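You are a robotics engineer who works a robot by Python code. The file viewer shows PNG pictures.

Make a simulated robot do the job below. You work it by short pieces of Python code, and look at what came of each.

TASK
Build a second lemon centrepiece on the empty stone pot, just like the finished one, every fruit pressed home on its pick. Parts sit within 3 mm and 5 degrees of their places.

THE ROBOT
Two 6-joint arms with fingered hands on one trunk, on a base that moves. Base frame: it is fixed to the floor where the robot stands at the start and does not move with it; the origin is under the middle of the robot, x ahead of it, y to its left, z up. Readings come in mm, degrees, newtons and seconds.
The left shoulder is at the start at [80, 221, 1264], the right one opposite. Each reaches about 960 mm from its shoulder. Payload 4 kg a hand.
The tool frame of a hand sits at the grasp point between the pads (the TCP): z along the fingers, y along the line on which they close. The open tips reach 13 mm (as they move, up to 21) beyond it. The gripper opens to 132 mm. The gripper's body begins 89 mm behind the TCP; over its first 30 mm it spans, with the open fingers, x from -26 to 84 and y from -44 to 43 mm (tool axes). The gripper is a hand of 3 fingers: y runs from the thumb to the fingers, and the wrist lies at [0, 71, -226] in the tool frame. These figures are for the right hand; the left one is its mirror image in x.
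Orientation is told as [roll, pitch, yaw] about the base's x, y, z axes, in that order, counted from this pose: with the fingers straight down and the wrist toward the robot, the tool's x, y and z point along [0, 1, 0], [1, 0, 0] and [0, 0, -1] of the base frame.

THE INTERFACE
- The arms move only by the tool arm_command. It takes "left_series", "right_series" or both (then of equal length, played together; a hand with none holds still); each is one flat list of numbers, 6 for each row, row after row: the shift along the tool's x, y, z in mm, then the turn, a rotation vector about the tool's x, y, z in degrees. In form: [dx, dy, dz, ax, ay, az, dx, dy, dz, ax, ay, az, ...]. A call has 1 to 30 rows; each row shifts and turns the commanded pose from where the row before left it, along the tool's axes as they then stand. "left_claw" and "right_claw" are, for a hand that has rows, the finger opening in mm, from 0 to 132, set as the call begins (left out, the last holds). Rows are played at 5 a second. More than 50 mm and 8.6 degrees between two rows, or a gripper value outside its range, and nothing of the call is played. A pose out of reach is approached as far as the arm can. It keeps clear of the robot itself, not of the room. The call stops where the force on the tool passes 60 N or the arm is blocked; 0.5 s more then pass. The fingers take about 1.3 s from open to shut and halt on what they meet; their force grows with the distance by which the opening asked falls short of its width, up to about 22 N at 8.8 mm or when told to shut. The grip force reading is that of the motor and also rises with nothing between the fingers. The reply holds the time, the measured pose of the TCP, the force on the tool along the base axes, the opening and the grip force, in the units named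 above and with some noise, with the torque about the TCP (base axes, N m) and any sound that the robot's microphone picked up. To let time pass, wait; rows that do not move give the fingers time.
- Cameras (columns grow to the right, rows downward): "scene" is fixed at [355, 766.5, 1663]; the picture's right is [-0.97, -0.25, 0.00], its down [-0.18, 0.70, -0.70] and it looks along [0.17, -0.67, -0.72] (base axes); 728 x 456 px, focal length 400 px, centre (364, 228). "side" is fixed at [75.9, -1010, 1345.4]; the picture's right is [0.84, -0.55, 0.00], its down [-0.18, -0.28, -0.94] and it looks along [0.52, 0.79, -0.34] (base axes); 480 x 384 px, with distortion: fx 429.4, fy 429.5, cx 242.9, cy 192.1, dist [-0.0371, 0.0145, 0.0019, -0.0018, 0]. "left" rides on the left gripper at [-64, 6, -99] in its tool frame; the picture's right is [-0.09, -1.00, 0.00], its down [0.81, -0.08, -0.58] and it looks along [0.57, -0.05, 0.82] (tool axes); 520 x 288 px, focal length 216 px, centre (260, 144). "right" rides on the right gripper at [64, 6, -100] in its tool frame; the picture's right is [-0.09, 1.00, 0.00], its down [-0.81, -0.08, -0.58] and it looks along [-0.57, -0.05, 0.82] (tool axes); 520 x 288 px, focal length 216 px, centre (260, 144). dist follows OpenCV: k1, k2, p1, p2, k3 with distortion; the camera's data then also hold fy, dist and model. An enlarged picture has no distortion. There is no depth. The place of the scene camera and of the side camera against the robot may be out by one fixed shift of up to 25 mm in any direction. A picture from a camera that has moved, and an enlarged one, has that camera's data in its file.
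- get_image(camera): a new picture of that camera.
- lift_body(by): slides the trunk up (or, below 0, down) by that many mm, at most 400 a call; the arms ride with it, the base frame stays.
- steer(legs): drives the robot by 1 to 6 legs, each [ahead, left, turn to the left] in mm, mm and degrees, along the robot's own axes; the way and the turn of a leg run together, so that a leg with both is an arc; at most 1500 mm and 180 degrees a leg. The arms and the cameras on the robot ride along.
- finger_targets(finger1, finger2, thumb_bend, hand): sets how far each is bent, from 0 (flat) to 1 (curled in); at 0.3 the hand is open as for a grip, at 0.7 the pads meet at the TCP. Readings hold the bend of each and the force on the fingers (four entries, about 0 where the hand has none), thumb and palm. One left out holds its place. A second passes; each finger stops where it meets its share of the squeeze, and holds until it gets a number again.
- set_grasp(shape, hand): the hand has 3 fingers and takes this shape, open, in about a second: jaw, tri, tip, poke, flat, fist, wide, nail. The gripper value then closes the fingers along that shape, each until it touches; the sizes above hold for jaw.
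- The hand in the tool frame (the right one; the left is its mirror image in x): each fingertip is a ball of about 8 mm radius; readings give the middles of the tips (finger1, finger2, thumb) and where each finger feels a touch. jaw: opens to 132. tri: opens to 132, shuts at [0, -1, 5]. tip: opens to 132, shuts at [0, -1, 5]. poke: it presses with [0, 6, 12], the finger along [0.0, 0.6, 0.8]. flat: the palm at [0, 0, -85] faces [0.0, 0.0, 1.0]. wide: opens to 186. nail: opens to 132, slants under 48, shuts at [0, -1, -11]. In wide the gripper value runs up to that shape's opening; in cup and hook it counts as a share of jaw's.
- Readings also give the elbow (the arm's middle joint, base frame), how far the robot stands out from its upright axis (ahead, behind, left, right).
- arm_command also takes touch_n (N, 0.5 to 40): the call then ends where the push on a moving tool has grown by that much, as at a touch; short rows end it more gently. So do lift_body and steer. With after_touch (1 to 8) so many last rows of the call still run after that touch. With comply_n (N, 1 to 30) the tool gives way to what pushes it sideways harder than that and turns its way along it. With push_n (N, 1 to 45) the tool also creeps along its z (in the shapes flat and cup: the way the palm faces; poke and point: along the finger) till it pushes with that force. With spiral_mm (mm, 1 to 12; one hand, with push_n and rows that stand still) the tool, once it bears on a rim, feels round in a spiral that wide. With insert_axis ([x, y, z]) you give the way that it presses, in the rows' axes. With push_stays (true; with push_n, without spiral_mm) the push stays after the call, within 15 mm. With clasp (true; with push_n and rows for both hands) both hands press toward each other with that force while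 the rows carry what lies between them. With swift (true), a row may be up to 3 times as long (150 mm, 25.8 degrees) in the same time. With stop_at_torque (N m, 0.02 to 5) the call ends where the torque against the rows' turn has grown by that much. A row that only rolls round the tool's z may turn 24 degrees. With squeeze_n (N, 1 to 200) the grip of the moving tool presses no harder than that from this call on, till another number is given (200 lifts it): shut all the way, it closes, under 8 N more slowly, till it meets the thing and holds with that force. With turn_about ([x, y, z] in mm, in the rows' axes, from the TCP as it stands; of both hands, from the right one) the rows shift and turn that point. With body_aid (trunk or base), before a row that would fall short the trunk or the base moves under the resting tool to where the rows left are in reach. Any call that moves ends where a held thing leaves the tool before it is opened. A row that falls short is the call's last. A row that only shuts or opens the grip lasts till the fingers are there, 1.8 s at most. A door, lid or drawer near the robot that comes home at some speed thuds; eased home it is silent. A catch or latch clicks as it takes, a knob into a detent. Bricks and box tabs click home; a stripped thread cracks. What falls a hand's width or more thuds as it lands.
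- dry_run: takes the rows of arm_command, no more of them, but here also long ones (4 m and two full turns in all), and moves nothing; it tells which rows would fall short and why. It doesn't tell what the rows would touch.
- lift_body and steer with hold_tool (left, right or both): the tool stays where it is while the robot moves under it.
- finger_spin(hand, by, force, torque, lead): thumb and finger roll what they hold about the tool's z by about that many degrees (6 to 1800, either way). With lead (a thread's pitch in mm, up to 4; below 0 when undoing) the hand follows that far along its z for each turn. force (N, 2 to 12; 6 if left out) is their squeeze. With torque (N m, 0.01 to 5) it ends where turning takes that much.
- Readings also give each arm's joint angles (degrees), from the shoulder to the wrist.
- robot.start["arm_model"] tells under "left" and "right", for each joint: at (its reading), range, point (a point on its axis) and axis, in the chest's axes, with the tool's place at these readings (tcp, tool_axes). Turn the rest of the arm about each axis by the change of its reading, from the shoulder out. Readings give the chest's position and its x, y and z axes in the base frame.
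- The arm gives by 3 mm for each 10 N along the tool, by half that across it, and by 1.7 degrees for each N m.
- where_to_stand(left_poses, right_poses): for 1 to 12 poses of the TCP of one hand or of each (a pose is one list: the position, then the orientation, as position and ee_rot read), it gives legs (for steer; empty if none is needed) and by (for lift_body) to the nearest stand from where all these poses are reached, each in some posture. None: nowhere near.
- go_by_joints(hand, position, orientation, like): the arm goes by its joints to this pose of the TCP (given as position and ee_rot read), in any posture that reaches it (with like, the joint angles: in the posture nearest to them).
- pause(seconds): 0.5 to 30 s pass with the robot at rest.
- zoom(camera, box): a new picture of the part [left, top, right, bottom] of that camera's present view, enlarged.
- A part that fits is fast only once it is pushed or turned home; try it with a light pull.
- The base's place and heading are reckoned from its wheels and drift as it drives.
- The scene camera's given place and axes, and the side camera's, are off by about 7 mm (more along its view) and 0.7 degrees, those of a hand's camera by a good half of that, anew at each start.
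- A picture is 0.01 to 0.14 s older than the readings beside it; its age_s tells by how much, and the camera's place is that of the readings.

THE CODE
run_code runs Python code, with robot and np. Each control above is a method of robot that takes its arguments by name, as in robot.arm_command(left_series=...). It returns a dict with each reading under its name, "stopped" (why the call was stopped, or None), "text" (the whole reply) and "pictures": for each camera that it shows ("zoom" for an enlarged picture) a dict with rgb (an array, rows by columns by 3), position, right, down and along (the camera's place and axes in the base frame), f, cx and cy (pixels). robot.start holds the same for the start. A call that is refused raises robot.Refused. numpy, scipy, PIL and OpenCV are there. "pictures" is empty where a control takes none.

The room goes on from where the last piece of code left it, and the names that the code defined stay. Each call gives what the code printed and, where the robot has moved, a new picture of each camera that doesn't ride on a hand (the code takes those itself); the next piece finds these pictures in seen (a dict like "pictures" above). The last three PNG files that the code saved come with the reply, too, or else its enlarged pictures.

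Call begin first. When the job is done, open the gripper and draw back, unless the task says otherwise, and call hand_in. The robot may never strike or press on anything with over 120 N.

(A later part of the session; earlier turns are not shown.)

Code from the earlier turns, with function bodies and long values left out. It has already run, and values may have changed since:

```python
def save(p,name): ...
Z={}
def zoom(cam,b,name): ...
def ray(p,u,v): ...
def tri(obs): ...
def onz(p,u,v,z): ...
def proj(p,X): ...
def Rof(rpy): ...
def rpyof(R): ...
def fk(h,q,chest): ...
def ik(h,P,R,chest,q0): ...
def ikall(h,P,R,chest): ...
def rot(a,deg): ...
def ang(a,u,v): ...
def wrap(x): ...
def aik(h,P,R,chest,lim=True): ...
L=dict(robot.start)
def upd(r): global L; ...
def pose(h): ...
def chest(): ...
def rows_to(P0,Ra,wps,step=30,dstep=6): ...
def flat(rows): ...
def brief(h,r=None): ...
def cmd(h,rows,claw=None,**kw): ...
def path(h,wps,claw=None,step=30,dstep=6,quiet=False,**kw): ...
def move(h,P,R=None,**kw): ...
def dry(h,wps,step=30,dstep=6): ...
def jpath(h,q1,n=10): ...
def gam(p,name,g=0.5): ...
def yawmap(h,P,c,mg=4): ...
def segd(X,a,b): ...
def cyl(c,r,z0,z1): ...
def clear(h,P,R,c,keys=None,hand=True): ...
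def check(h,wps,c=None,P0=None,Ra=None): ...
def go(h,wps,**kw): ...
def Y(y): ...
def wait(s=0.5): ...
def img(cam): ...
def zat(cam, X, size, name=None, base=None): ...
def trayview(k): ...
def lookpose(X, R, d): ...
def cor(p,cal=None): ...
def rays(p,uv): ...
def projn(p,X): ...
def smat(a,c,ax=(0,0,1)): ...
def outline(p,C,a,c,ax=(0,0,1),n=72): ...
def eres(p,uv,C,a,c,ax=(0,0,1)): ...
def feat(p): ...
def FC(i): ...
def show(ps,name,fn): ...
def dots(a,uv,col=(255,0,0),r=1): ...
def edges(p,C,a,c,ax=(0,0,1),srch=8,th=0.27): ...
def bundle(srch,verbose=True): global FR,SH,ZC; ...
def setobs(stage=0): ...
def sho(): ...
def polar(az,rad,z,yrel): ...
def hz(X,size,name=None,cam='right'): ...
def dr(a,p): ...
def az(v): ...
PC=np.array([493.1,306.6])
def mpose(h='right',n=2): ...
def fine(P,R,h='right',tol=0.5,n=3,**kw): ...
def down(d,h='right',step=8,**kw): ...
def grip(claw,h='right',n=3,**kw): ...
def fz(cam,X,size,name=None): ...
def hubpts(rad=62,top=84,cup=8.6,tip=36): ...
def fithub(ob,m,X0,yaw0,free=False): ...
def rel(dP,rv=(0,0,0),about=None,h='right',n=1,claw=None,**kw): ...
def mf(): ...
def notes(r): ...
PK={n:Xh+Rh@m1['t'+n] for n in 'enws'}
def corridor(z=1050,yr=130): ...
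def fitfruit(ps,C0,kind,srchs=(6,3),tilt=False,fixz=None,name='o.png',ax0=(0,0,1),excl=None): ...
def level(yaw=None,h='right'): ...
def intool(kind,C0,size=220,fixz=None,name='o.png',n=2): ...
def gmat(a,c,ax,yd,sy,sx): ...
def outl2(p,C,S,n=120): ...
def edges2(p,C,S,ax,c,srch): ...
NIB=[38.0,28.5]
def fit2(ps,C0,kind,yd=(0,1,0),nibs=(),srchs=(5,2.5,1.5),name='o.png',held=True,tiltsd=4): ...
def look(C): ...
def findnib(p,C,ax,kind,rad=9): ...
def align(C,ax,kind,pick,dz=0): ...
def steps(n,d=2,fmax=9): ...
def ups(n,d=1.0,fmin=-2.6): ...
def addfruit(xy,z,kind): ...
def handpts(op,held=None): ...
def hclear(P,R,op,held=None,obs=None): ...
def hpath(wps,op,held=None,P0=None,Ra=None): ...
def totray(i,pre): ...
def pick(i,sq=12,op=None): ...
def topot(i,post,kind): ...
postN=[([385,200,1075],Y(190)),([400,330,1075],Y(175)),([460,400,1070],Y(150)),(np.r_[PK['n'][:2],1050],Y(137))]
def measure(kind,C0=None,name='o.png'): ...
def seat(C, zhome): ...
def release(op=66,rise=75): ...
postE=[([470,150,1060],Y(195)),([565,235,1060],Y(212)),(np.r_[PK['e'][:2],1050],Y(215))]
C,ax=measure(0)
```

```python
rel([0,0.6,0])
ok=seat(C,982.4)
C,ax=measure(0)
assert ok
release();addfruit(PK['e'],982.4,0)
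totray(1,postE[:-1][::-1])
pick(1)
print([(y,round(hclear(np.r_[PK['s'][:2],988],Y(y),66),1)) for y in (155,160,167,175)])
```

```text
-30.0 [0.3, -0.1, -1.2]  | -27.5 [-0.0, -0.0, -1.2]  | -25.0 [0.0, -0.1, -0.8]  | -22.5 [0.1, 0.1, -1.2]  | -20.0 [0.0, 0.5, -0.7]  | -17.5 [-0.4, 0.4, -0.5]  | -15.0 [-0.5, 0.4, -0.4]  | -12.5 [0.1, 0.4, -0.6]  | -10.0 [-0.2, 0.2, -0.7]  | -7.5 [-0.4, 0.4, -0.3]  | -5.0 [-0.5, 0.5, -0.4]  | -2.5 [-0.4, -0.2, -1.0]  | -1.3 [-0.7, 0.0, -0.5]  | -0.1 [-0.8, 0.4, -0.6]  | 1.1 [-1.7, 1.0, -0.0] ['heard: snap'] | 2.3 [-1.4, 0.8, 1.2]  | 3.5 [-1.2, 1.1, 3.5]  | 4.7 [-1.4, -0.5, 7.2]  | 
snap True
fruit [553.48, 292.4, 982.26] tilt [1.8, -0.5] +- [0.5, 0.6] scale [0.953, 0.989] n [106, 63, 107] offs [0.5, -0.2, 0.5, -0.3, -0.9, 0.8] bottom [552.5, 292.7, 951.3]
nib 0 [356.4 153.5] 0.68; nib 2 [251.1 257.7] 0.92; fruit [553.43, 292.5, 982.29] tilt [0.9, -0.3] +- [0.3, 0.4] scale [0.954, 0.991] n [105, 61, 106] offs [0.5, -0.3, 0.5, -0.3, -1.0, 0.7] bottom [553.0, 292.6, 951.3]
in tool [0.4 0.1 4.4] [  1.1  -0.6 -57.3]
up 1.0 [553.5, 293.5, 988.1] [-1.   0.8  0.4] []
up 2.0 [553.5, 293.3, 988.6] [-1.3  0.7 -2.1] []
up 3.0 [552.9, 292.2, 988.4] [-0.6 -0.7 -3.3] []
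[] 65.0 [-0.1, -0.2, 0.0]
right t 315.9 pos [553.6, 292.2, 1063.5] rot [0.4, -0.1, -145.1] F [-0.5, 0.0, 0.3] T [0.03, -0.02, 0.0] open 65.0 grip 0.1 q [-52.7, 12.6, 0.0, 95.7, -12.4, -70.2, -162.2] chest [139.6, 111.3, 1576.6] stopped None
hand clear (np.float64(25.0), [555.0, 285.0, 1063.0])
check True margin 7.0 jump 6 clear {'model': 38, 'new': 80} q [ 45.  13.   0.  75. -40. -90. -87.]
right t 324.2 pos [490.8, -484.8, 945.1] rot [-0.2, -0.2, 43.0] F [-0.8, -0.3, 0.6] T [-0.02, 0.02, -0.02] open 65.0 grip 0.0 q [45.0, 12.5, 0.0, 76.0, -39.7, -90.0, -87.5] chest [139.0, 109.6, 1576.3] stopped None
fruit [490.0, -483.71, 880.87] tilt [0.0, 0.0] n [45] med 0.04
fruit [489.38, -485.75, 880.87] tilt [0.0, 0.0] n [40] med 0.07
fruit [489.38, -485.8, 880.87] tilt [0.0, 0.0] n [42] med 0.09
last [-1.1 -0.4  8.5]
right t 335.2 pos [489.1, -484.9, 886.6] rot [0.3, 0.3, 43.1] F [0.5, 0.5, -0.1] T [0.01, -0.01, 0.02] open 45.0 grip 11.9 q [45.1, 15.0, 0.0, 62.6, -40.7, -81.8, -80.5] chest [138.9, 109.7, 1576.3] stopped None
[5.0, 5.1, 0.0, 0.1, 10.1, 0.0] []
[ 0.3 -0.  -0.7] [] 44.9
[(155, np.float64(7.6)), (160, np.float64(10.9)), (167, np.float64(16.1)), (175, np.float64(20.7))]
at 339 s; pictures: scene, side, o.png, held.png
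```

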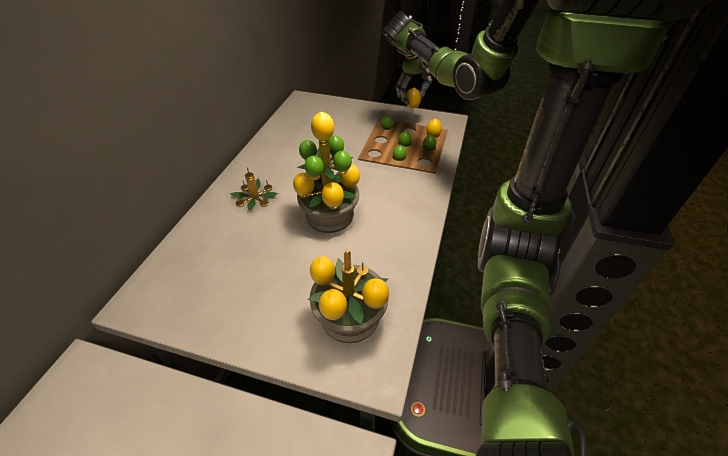

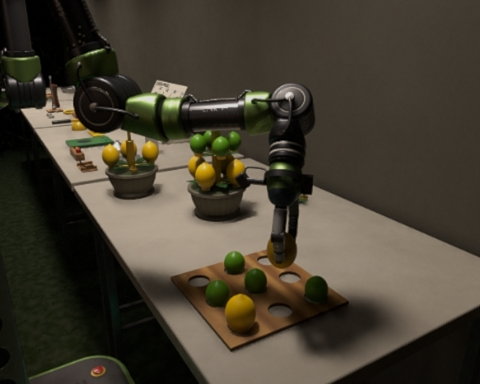

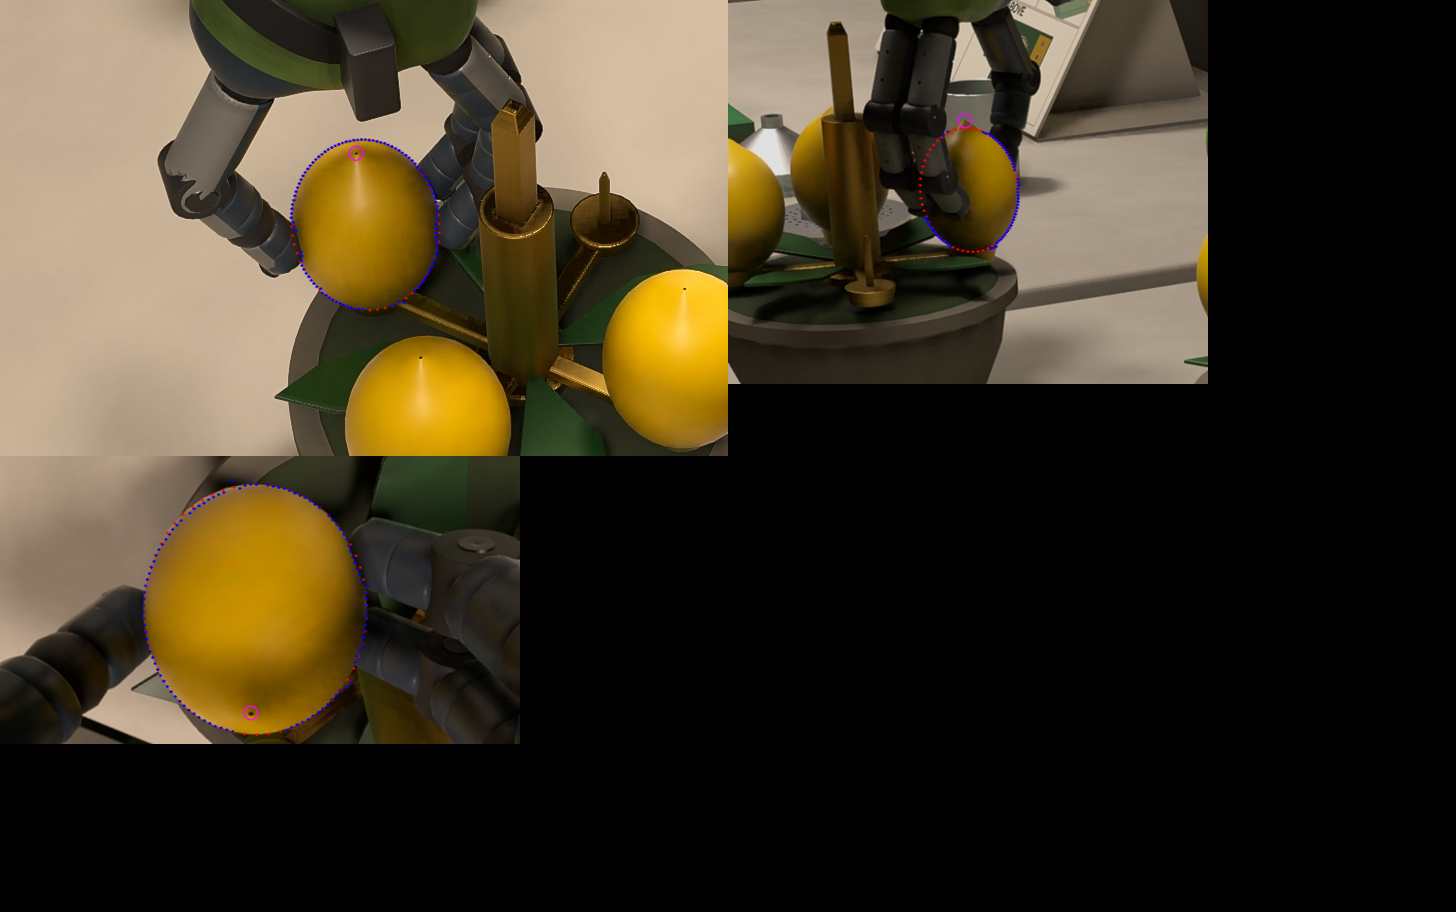

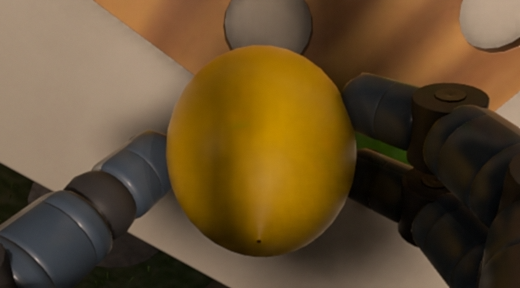

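```python
postS=[([455,160,1055],Y(180)),(np.r_[PK['s'][:2],1050],Y(174))]
topot(1,postS,0)
rel([0,0,-20],level(174),n=3)
C,ax=measure(0,name=None);align(C,ax,0,PK['s'],-6)
C,ax=measure(0,name='o1.png');print(PK['s'])
B=C-ax*31;assert np.linalg.norm((B-PK['s'])[:2])<2 and np.degrees(np.linalg.norm(ax[:2]))<2
rel(np.r_[(PK['s']-B)[:2]*.7,0])
ok=seat(C,982.4)
C,ax=measure(0)
```

```text
hand clear (np.float64(26.5), [479.0, 246.0, 1050.0])
check True margin 14.6 jump 6 clear {'model': 39, 'new': 64} q [ -62.    6.    0.  102.  -37.  -90. -118.]
right t 348.0 pos [481.3, 245.2, 1049.8] rot [0.0, 0.3, 174.0] F [0.8, 0.2, -0.2] T [-0.01, 0.02, 0.04] open 44.5 grip 11.8 q [-62.4, 5.4, 0.0, 102.5, -36.9, -90.4, -117.8] chest [138.7, 112.0, 1577.0] stopped None
fruit [480.96, 246.48, 1025.8] tilt [-2.1, -1.0] +- [0.5, 0.6] scale [0.96, 0.969] n [105, 76, 89] offs [0.3, -0.2, 0.1, -0.3, -0.9, -0.5] bottom [482.1, 247.0, 994.8]
nib 0 [363.8 147. ] 0.54; nib 2 [252.1 256. ] 0.96; fruit [480.94, 246.45, 1025.63] tilt [-0.8, -0.1] +- [0.3, 0.4] scale [0.959, 0.977] n [105, 76, 91] offs [0.3, -0.3, 0.0, -0.4, -0.8, -0.4] bottom [481.4, 246.5, 994.6]
in tool [ 0.5 -0.5  3.9] [  0.2   0.5 -57.3]
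align [-2.14, -0.64, -6.0] [-0.07, 0.8, 0.0]
fruit [479.21, 246.91, 1019.38] tilt [-1.5, -1.4] +- [0.5, 0.6] scale [0.957, 0.966] n [104, 75, 92] offs [0.3, -0.3, 0.2, -0.4, -0.2, -0.5] bottom [480.0, 247.7, 988.4]
nib 0 [365.2 152.5] 0.62; nib 2 [260.7 256.7] 1.04; fruit [479.18, 246.89, 1019.12] tilt [0.2, -0.2] +- [0.3, 0.4] scale [0.957, 0.977] n [103, 74, 90] offs [0.3, -0.4, 0.1, -0.4, -0.2, -0.5] bottom [479.1, 247.0, 988.1]
in tool [-0.5  0.8  5.1] [  0.5   0.5 -57.3]
[479.2 245.8 978.5]
-34.2 [0.3, 0.4, -0.8]  | -31.7 [-0.1, 0.2, -1.4]  | -29.2 [0.0, -0.2, -0.9]  | -26.7 [0.0, 0.0, -0.9]  | -24.2 [0.1, -0.1, -0.9]  | -21.7 [0.1, -0.4, -1.0]  | -19.2 [0.1, 0.2, -0.9]  | -16.7 [0.3, 0.2, -1.1]  | -14.2 [-0.1, 0.3, -0.6]  | -11.7 [0.2, -0.2, -0.6]  | -9.2 [0.4, 0.0, -0.6]  | -6.7 [0.4, 0.4, -0.7]  | -4.2 [-0.6, 0.9, -0.6]  | -1.7 [0.5, 0.9, -0.4]  | -0.5 [0.4, 1.1, -0.0]  | 0.7 [-0.2, 1.6, 0.4] ['heard: snap'] | 1.9 [-0.2, 1.4, 3.4]  | 3.1 [-0.2, 0.3, 5.8]  | 4.3 [-0.9, -0.2, 7.7]  | 
snap True
fruit [479.11, 245.96, 982.06] tilt [-0.5, -1.2] +- [0.6, 0.7] scale [0.956, 0.984] n [81, 62, 97] offs [0.3, -0.3, 0.1, -0.1, -0.6, 0.6] bottom [479.4, 246.6, 951.1]
nib 0 [360.4 154.6] 0.58; nib 2 [249.7 261.7] 0.88; fruit [479.13, 246.02, 982.03] tilt [-0.1, -0.7] +- [0.3, 0.4] scale [0.955, 0.986] n [80, 60, 98] offs [0.3, -0.4, 0.1, -0.1, -0.6, 0.6] bottom [479.2, 246.4, 951.0]
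in tool [-0.6 -1.4  4.8] [  0.7   0.4 -57.3]
at 371 s; pictures: scene, side, o1.png, o.png
```

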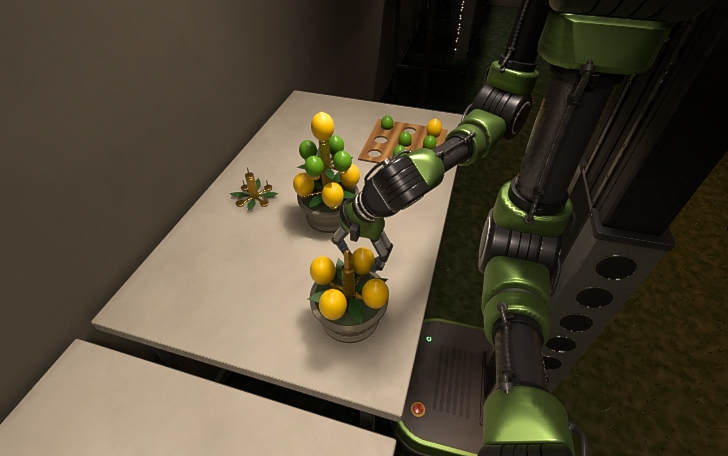

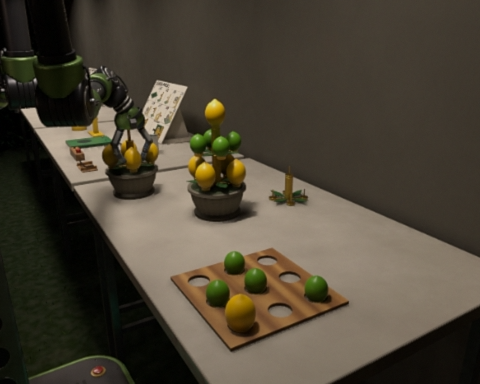

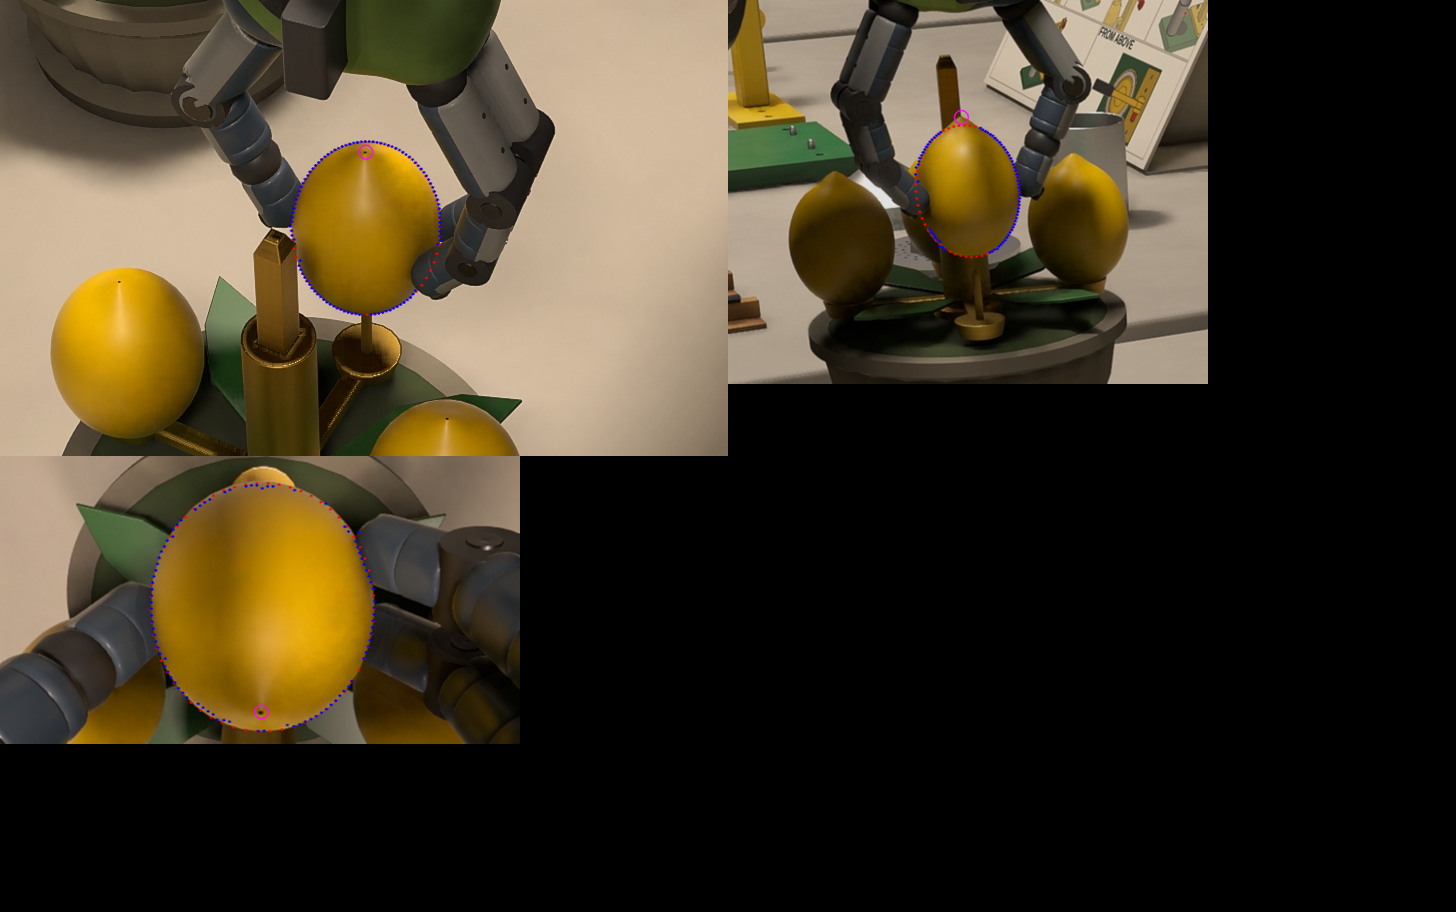

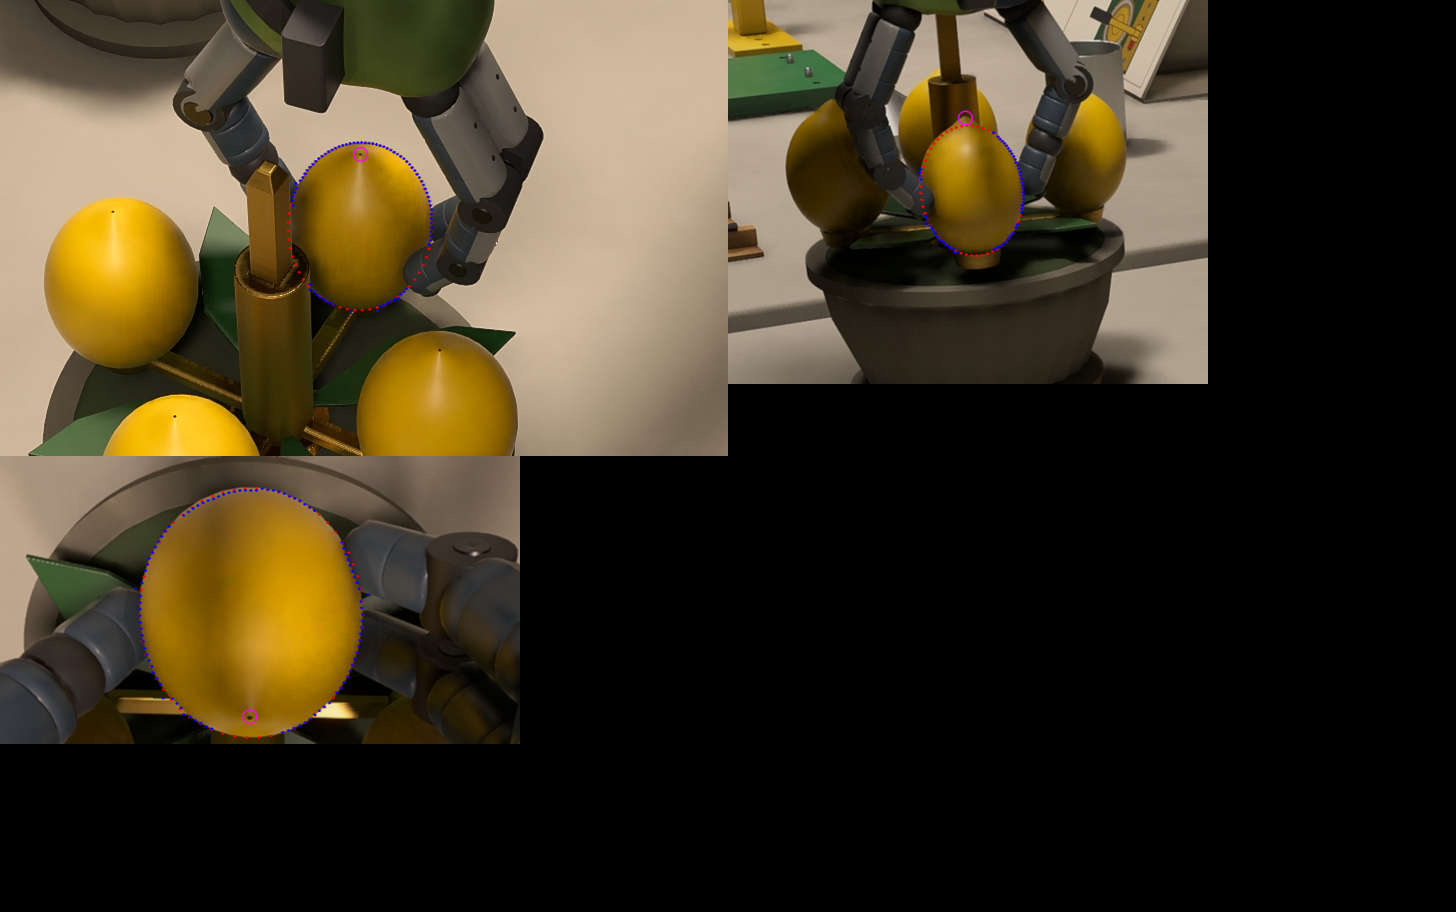

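```python
assert ok
release();addfruit(PK['s'],982.4,0)
MC=np.array([637,3.3]);setobs(1)
W=postS[:-1]+corridor(1050,135)[::-1]+[polar(-30,300,1100,135)]
print(hpath(W,66));go('right',W)
fz('scene',[880,-19,890],122,'s0');fz('side',[880,-19,900],80,'s1')
H2=np.array([880,-19.])
for base in ([180,-110],[180,-150],[200,-130],[200,-170]):
  for cz in (1460,1420):
    c=np.array([base[0],base[1],cz]);print(base,cz,[(y,(lambda o: None if o is None else (round(o[1]),o[2]['model']))(clear('right',np.r_[H2,907],Y(y),c))) for y in (140,150,185,195)])
print([(y,(lambda o: None if o is None else round(o[1]))(clear('right',np.r_[PC,1165],Y(y),chest()))) for y in (160,165,170,200,210)])
```

```text
up 1.0 [479.5, 245.7, 988.4] [-0.1  1.1 -0.2] []
up 2.0 [478.6, 246.2, 988.0] [-0.5  1.6 -3.1] []
[] 64.6 [0.2, -0.9, 0.0]
right t 378.6 pos [478.2, 244.5, 1061.6] rot [0.1, -0.6, 174.0] F [0.6, 0.4, 0.3] T [0.0, 0.03, 0.01] open 64.6 grip 0.0 q [-62.0, 5.8, 0.0, 104.3, -36.1, -92.4, -119.5] chest [138.7, 111.7, 1575.9] stopped None
(np.float64(41.8), [476.0, 237.0, 1061.0])
check True margin 13.9 jump 5 clear {'model': 36, 'new': 86} q [  19.  -16.    0.  133.  -32.  -92. -132.]
right t 383.8 pos [475.5, -257.6, 1100.1] rot [-0.2, -0.1, 104.7] F [-0.6, -0.6, 0.2] T [0.0, 0.02, -0.02] open 64.7 grip 0.2 q [18.4, -16.2, 0.0, 133.0, -32.4, -91.8, -131.6] chest [138.6, 111.2, 1576.6] stopped None
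[180, -110] 1460 [(140, None), (150, None), (185, (27, 27)), (195, (11, 29))]
[180, -110] 1420 [(140, None), (150, (17, 8)), (185, (23, 10)), (195, (9, 14))]
[180, -150] 1460 [(140, None), (150, None), (185, None), (195, None)]
[180, -150] 1420 [(140, None), (150, None), (185, (28, 25)), (195, (15, 28))]
[200, -130] 1460 [(140, None), (150, None), (185, (29, 25)), (195, (14, 29))]
[200, -130] 1420 [(140, None), (150, (26, 15)), (185, (25, 11)), (195, (12, 16))]
[200, -170] 1460 [(140, None), (150, None), (185, None), (195, (18, 45))]
[200, -170] 1420 [(140, None), (150, None), (185, (31, 24)), (195, (17, 29))]
[(160, 5), (165, 7), (170, 10), (200, 23), (210, 17)]
at 384 s; pictures: scene, side, s0.png, s1.png
```

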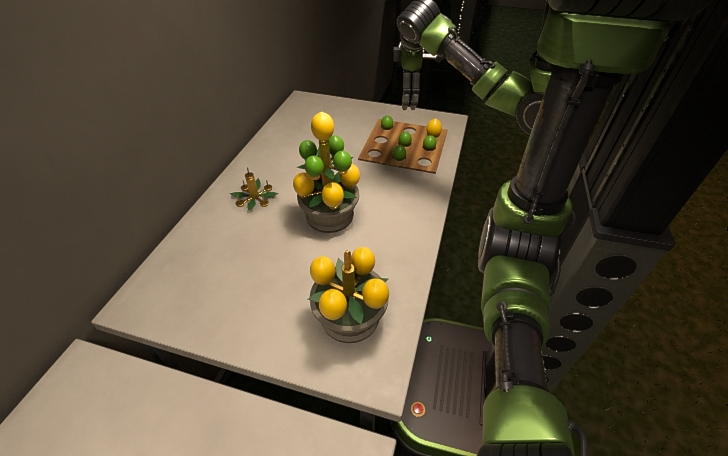

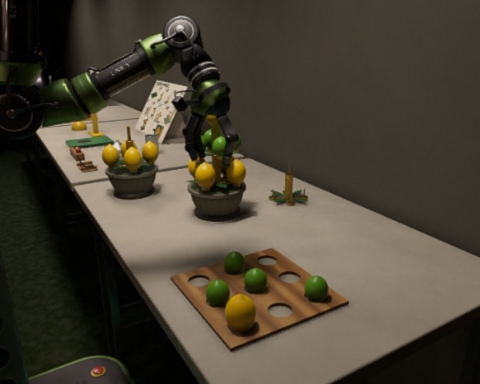

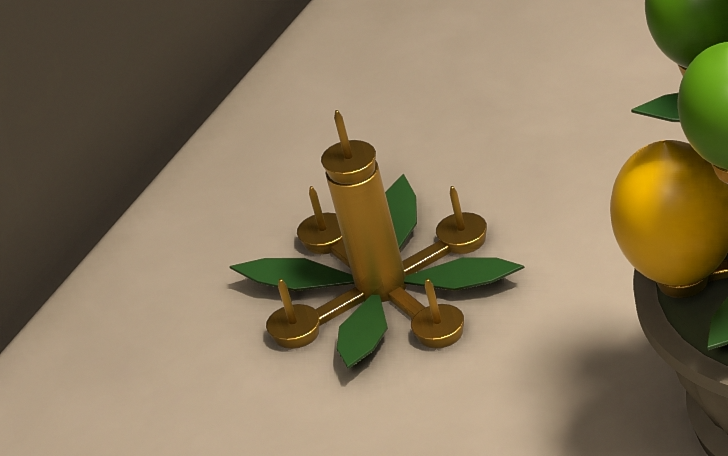

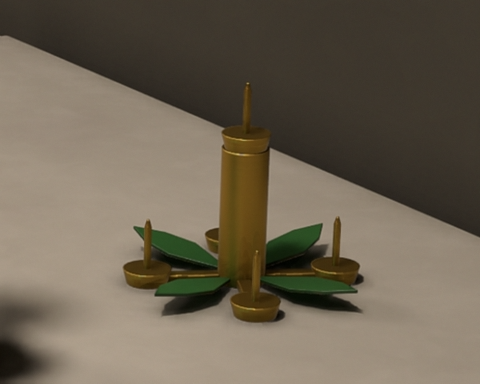

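```python
for base in ([230,-190],[250,-210],[260,-240]):
  for cz in (1475,1455,1435):
    c=np.array([base[0],base[1],cz]);print(base,cz,[(y,(lambda o: None if o is None else (round(o[1]),round(o[0][3]),o[2]['model']))(clear('right',np.r_[H2,907],Y(y),c))) for y in (190,195,200)])
obs={'tip':[('s0',337,111),('s1',248,83)],'top':[('s0',348,155),('s1',246,133)],
'te':[('s0',312,186),('s1',337,217)],'ce':[('s0',320,229),('s1',335,265)],'ts':[('s0',453,186),('s1',257,250)],'cs':[('s0',461,228),('s1',256,301)],'tw':[('s0',428,280),('s1',148,220)],'cw':[('s0',437,322),('s1',147,268)]}
for n,o in obs.items(): print(n,*tri([(cor(Z[k]),u,v) for k,u,v in o]))
m2=hubpts(50,83,8.6,35);m2['tip']=np.array([0,0,109.5])
ob=[(k,n,(u,v)) for n,o in obs.items() for k,u,v in o]+[('s0','tn',(281,280)),('s0','cn',(292,323))]
X2,R2=fithub(ob,m2,np.r_[H2,850],-29)
q=np.array(L['left_joint angles']);w=jpath('left',[103,-5,0,112,-28,-100,-37],4);print(w[-1][0],dry('left',w))
```

```text
[230, -190] 1475 [(190, (22, 24, 42)), (195, (25, 27, 44)), (200, (17, 29, 47))]
[230, -190] 1455 [(190, (30, 34, 36)), (195, (23, 36, 38)), (200, (15, 37, 41))]
[230, -190] 1435 [(190, (28, 41, 30)), (195, (21, 42, 32)), (200, (14, 43, 36))]
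[250, -210] 1475 [(190, (26, 28, 41)), (195, (28, 31, 44)), (200, (20, 32, 47))]
[250, -210] 1455 [(190, (33, 36, 37)), (195, (26, 38, 40)), (200, (18, 40, 43))]
[250, -210] 1435 [(190, (30, 42, 32)), (195, (24, 44, 35)), (200, (17, 45, 39))]
[260, -240] 1475 [(190, None), (195, None), (200, (16, 18, 46))]
[260, -240] 1455 [(190, (24, 26, 41)), (195, (27, 29, 43)), (200, (23, 32, 46))]
[260, -240] 1435 [(190, (33, 35, 40)), (195, (28, 37, 42)), (200, (21, 39, 45))]
tip [880.4 -21.8 959.4] [0.8 0.8]
top [880.5 -21.9 932.9] [0.3 0.3]
te [922.7 -47.5 886. ] [0.5 0.5]
ce [924.1 -46.3 858.7] [0.3 0.3]
ts [854.6 -64.9 886.2] [0.7 0.7]
cs [855.3 -65.  858.6] [0.5 0.5]
tw [837.2   3.8 885.7] [0.7 0.7]
cw [837.5   4.1 858.8] [0.6 0.6]
pos [880.4 -21.7 850.2] tilt x,y [-0.05, -0.14] yaw -30.27 rms 0.6 [[-0.4, -0.9], [-0.8, 0.3], [-0.2, -0.4], [-0.6, -0.1], [-1.2, 0.4], [-0.1, 0.7], [0.5, -0.8], [-0.2, 0.2], [-0.8, 0.2], [-0.1, 1.3], [-0.3, -0.5], [-0.5, 0.1], [-0.2, -0.3], [-0.4, 1.2], [0.2, -0.8], [-0.3, 0.8], [-0.6, -0.0], [-0.1, -1.1]]
[  60.8  749.1 1056.6] every row is in reach
left fingertips at the last pose, as now bent (base frame): [[107.0, 802.0, 1081.0], [87.0, 809.0, 1092.0], [23.0, 695.0, 1020.0]]
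at 384 s; pictures: scene, side
```

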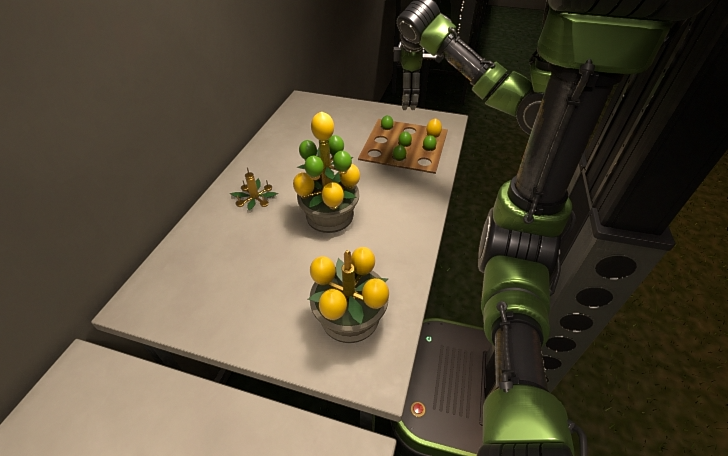

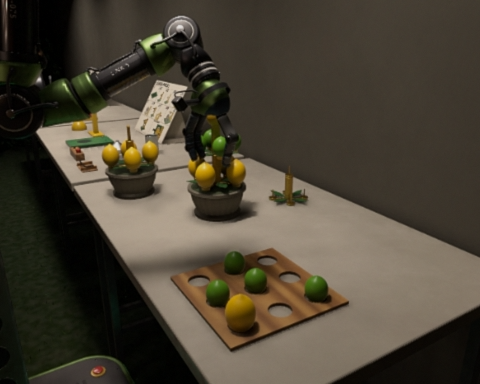

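```python
path('left',w)
r=upd(robot.steer(legs=[[0,-299,0],[95,0,0]]));print(r['stopped'],L['robot x, y, heading'],L['stands out']);brief('right');print(L['left_elbow'],L['left_position'])
assert not r['stopped']
go('right',[([700,-400,1130],Y(150)),([790,-230,1150],Y(185))])
c=chest()+[0,0,-115];P,R=pose('right');H2=X2[:2].copy()
W=[([870,-90,1030],Y(198)),(np.r_[H2,1000],Y(200)),(np.r_[H2,908],Y(200))]
print(check('right',W,c,P+[0,0,-115],R))
```

```text
left t 385.3 pos [60.5, 747.6, 1057.2] rot [29.9, -26.7, 56.0] F [0.0, 0.2, 0.8] T [0.03, -0.01, 0.0] open 131.7 grip 0.1 q [103.3, -5.1, 0.0, 112.3, -27.9, -99.9, -37.1] chest [138.3, 111.3, 1576.6] stopped None
None [233.2, -191.0, 0.0] [386.0, 290.0, 713.0, 443.0]
right t 389.1 pos [570.5, -560.0, 1100.1] rot [-0.3, -0.1, 104.7] F [0.3, 0.5, -0.1] T [0.01, -0.01, -0.01] open 64.7 grip 0.3 q [18.4, -16.3, 0.0, 133.1, -32.4, -91.8, -131.6] chest [232.6, -189.5, 1575.7] stopped None
[312.6, 33.4, 1198.1] [153.9, 448.0, 1057.0]
check True margin 7.3 jump 3 clear {'model': 169, 'new': 524} q [ -23.   15.    0.  107.  -12.  -84. -165.]
right t 392.2 pos [790.8, -228.7, 1149.0] rot [0.0, -0.1, -174.8] F [-0.2, -0.1, -0.4] T [-0.04, -0.01, -0.05] open 64.7 grip 0.0 q [-23.4, 15.2, 0.0, 107.2, -11.5, -84.0, -164.7] chest [235.3, -189.0, 1576.0] stopped None
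check True margin 5.2 jump 6 clear {'model': 42, 'new': 323} q [ -36.   43.    0.   40.  -15.  -45. -157.]
True
at 392 s; pictures: scene, side
```

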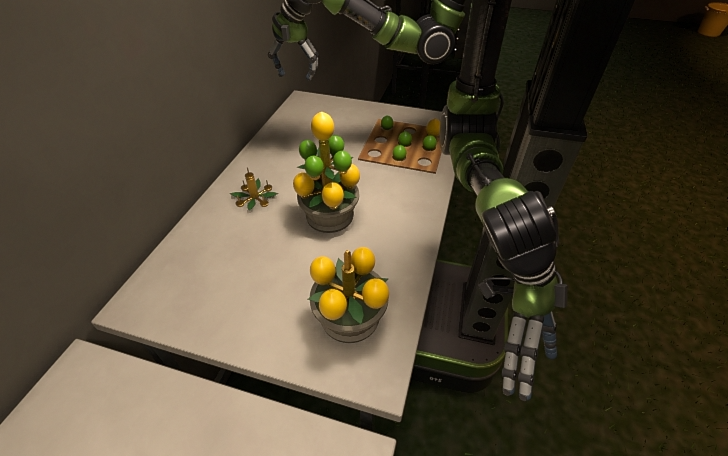

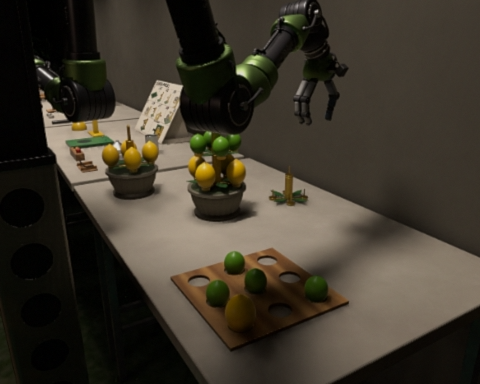

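```python
upd(robot.lift_body(by=-115));brief('right')
go('right',W[:2],step=20,dstep=4,claw=60);wait()
p=hz(np.r_[H2,895],200,'s2')
def drm(X,R,m):
    def f(a,p): dots(a,projn(cor(p),[X+R@v for v in m.values()]),(255,0,0),1.5)
    return f
show([p],'o.png',drm(X2,R2,m2))
```

```text
right t 394.1 pos [793.4, -228.3, 1034.5] rot [0.0, -0.1, -174.8] F [0.5, 0.5, 0.1] T [0.0, -0.02, 0.0] open 64.7 grip 0.1 q [-23.4, 15.3, 0.0, 107.1, -11.5, -84.1, -164.7] chest [235.2, -189.0, 1462.0] stopped None
check True margin 5.2 jump 5 clear {'model': 71, 'new': 360} q [ -36.   41.    0.   58.  -12.  -61. -162.]
right t 397.2 pos [878.8, -23.6, 999.7] rot [0.0, -0.2, -160.1] F [0.8, 0.1, -1.1] T [0.04, 0.03, -0.03] open 59.6 grip 0.0 q [-36.2, 41.0, 0.0, 59.2, -11.7, -62.0, -161.8] chest [235.4, -188.6, 1462.0] stopped None
at 398 s; pictures: scene, side, s2.png, o.png
```

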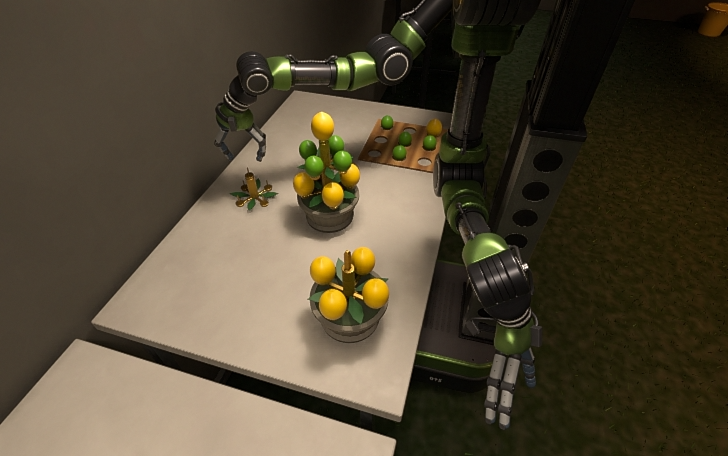

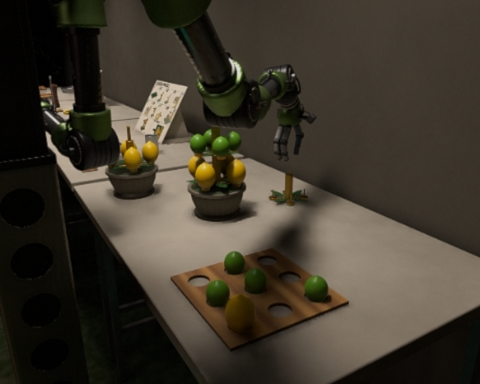

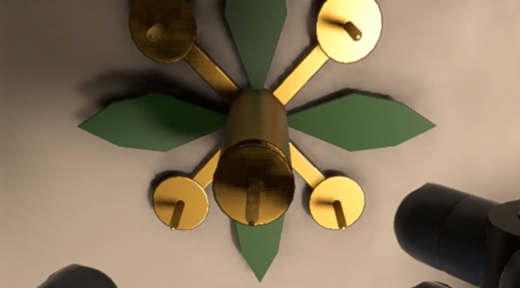

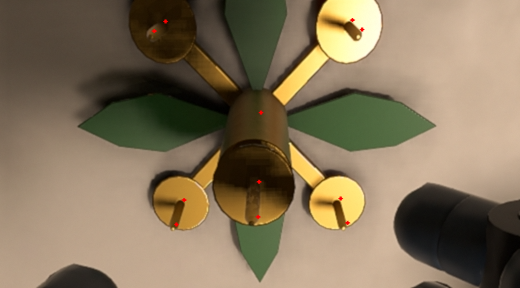

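```python
ob=[('s2','ce',(162,28)),('s2','cs',(349,26)),('s2','cw',(337,203)),('s2','cn',(181,203)),('s2','top',(254,185)),('s2','ts',(358,36)),('s2','tw',(343,228)),('s2','tn',(173,229)),('s2','tip',(252,224))]
X2h,R2h=fithub(ob,m2,X2,-30)
P,R=Z['s2']['tcp'];Xg=X2h+R2h@[0,0,55]
d=Xg-(P+R@[0,1.5,0]);print(d)
rel(np.r_[d[:2],0],level(200))
r=down(-d[2]-30,step=6,touch_n=4);assert not r['stopped']
wait();p=hz(np.r_[H2,900],260,'s3');show([p],'o.png',drm(X2h,R2h,m2))
P,R=mpose(n=3);print(P,rpyof(R),R.T@(Xg-P))
```

```text
pos [881.3 -19.6 850.5] tilt x,y [-0.02, 0.0] yaw -30.44 rms 0.36 [[0.2, -0.6], [-0.2, 0.1], [0.0, 0.0], [-0.0, 0.5], [-0.0, 1.3], [-0.2, 0.0], [0.2, -0.2], [-0.1, -0.1], [0.0, -0.3]]
[  2.6   2.3 -94.6]
[881.8 -21.3 935.3] [   0.2    0.1 -160.1] [-1.9 -0.1 29.8]
at 406 s; pictures: scene, side, s3.png, o.png
```

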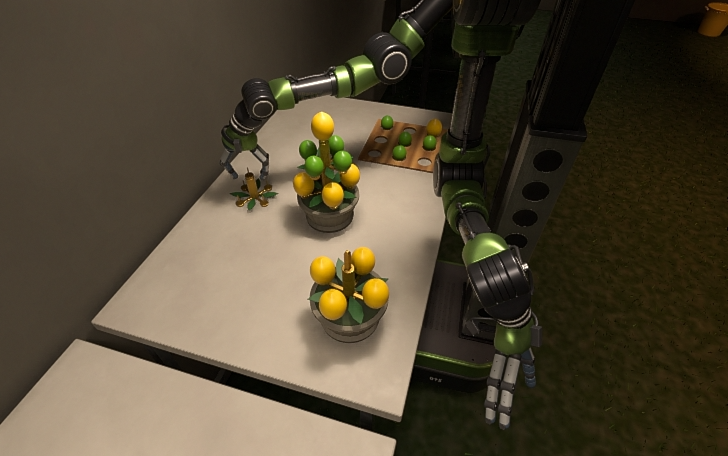

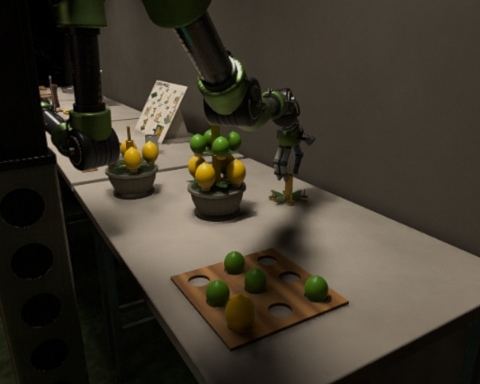

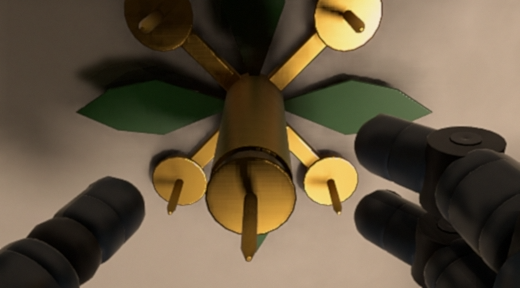

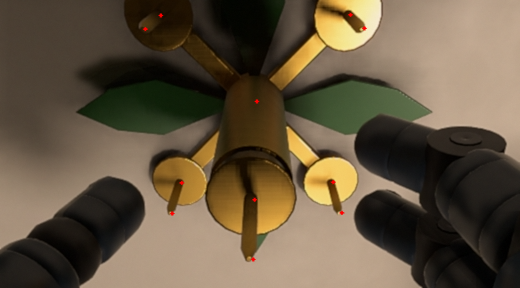

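```python
ob=[('s3','top',(251,198)),('s3','tip',(249,259)),('s3','cw',(331,181)),('s3','cn',(179,181)),('s3','tw',(338,212)),('s3','tn',(170,213)),('s3','ts',(362,28)),('s3','te',(142,28))]
X2h,R2h=fithub(ob,m2,X2,-30);P,R=Z['s3']['tcp'];t=R.T@(X2h+R2h@[0,0,57]-P);print(t)
d=t-[0,1.5,0];assert np.abs(d[:2]).max()<4
cmd('right',[np.r_[d[:2],0,0,0,0]],50)
r=down(d[2],step=4,touch_n=4);assert not r['stopped']
r=grip(0,n=6,squeeze_n=200);wait();brief('right');print(L['right_fingertips'],L['right_finger forces'],notes(r))
hz(np.r_[H2,900],260,'s4')
down(-30,step=5);down(-80,step=12);print(mf());brief('right')
P,R=pose('right');hz(P+[0,0,-8],260,'s5');fz('side',P+[0,0,-8],80,'s6')
```

```text
pos [882.5 -19.7 850.2] tilt x,y [-0.24, -0.12] yaw -30.64 rms 0.22 [[0.0, 0.4], [0.0, -0.1], [-0.2, 0.1], [0.1, 0.2], [0.4, -0.1], [-0.2, -0.4], [-0.2, -0.1], [0.1, -0.1]]
[-1.6 -1.1 28.1]
right t 412.6 pos [883.0, -17.6, 907.3] rot [0.2, 0.0, -160.2] F [-0.3, 0.5, -1.0] T [-0.04, 0.07, -0.01] open 17.2 grip 22.3 q [-36.3, 44.4, 0.0, 37.4, -15.4, -44.0, -156.2] chest [236.4, -188.6, 1462.0] stopped None
[[11.8, 17.2, 4.8], [-11.7, 14.1, 5.2], [-0.1, -15.9, 3.6]] [10.9, 9.8, 0.1, 0.0, 20.0, 0.0] []
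[-0.1 -0.1 -3. ]
right t 417.1 pos [883.1, -19.1, 1017.2] rot [0.2, 0.1, -160.0] F [0.1, -0.5, -3.7] T [-0.01, 0.01, 0.02] open 17.2 grip 21.8 q [-36.3, 42.1, 0.0, 60.0, -11.8, -63.7, -162.1] chest [236.6, -188.6, 1462.0] stopped None
at 417 s; pictures: scene, side, s4.png, s5.png, s6.png
```

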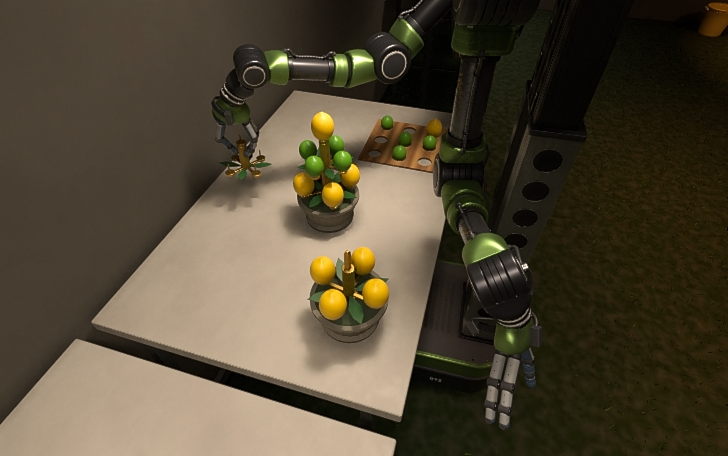

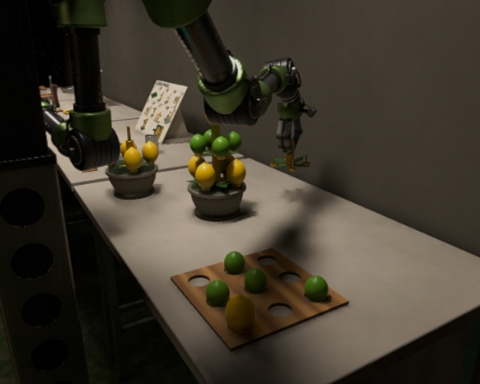

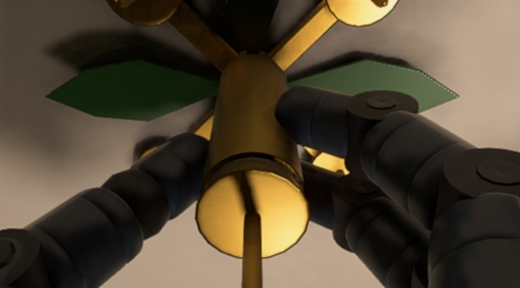

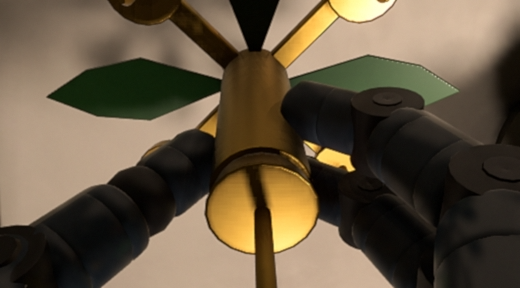

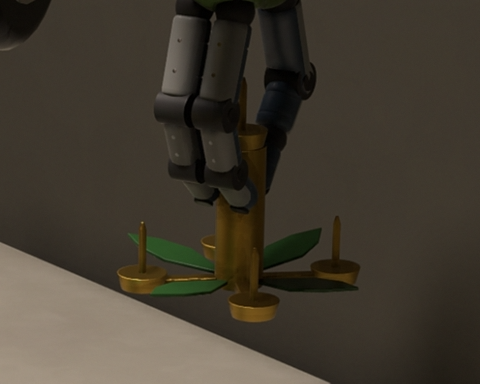

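```python
upd(robot.lift_body(by=115))
go('right',[([860,-130,1140],Y(192)),([790,-260,1140],Y(175)),([700,-400,1120],Y(150)),polar(-30,300,1100,135)],step=25,dstep=5)
r=upd(robot.steer(legs=[[-94,0,0],[0,300,0]]));print(r['stopped'],L['robot x, y, heading'],notes(r));brief('right')
```

```text
check True margin 8.3 jump 5 clear {'model': 100, 'new': 445} q [  19.  -16.    0.  133.  -32.  -92. -132.]
right t 425.7 pos [573.2, -561.5, 1098.5] rot [0.2, -0.4, 104.9] F [-0.1, -1.2, -2.7] T [-0.02, 0.01, -0.02] open 17.5 grip 22.9 q [18.8, -15.8, 0.0, 132.6, -32.1, -91.8, -132.2] chest [233.0, -190.4, 1575.0] stopped None
None [140.1, 104.2, -0.3] []
right t 429.2 pos [479.6, -265.3, 1098.2] rot [0.3, -0.3, 104.6] F [-0.5, -0.3, -3.0] T [-0.03, -0.01, -0.01] open 17.5 grip 22.2 q [18.7, -15.8, 0.0, 132.5, -32.1, -91.8, -132.0] chest [140.0, 107.1, 1574.7] stopped None
at 429 s; pictures: scene, side
```

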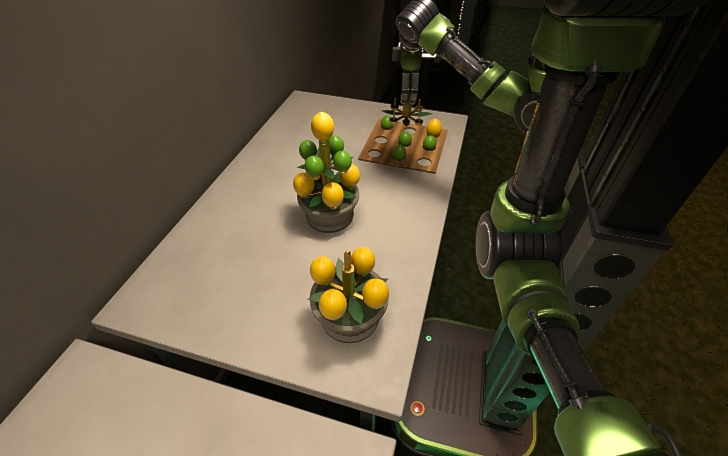

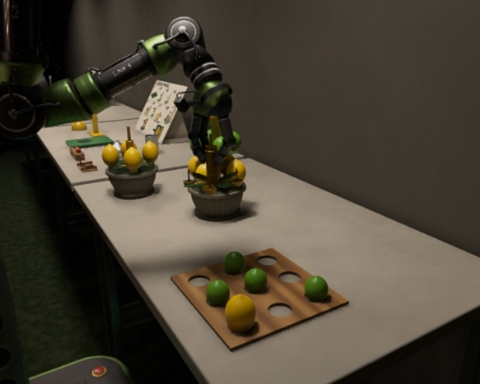

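```python
W=corridor(1075,135)+[([455,170,1155],Y(180)),(np.r_[PC,1160],Y(172))]
go('right',W,step=28,dstep=5);wait()
P,R=pose('right')
hz(P+[0,0,-10],330,'g1');fz('scene',np.r_[PC,1140],130,'g2');fz('side',np.r_[PC,1140],90,'g3')
```

```text
check True margin 10.6 jump 5 clear {'model': 46, 'new': 160} q [ -65.   20.    0.  102.  -39. -104. -123.]
right t 436.0 pos [492.9, 305.5, 1161.2] rot [-0.4, 0.0, 172.1] F [0.1, 0.0, -2.7] T [0.03, -0.01, -0.03] open 17.3 grip 22.3 q [-65.0, 20.0, 0.0, 102.4, -39.1, -104.1, -123.4] chest [140.1, 107.2, 1574.7] stopped None
at 437 s; pictures: scene, side, g1.png, g2.png, g3.png
```

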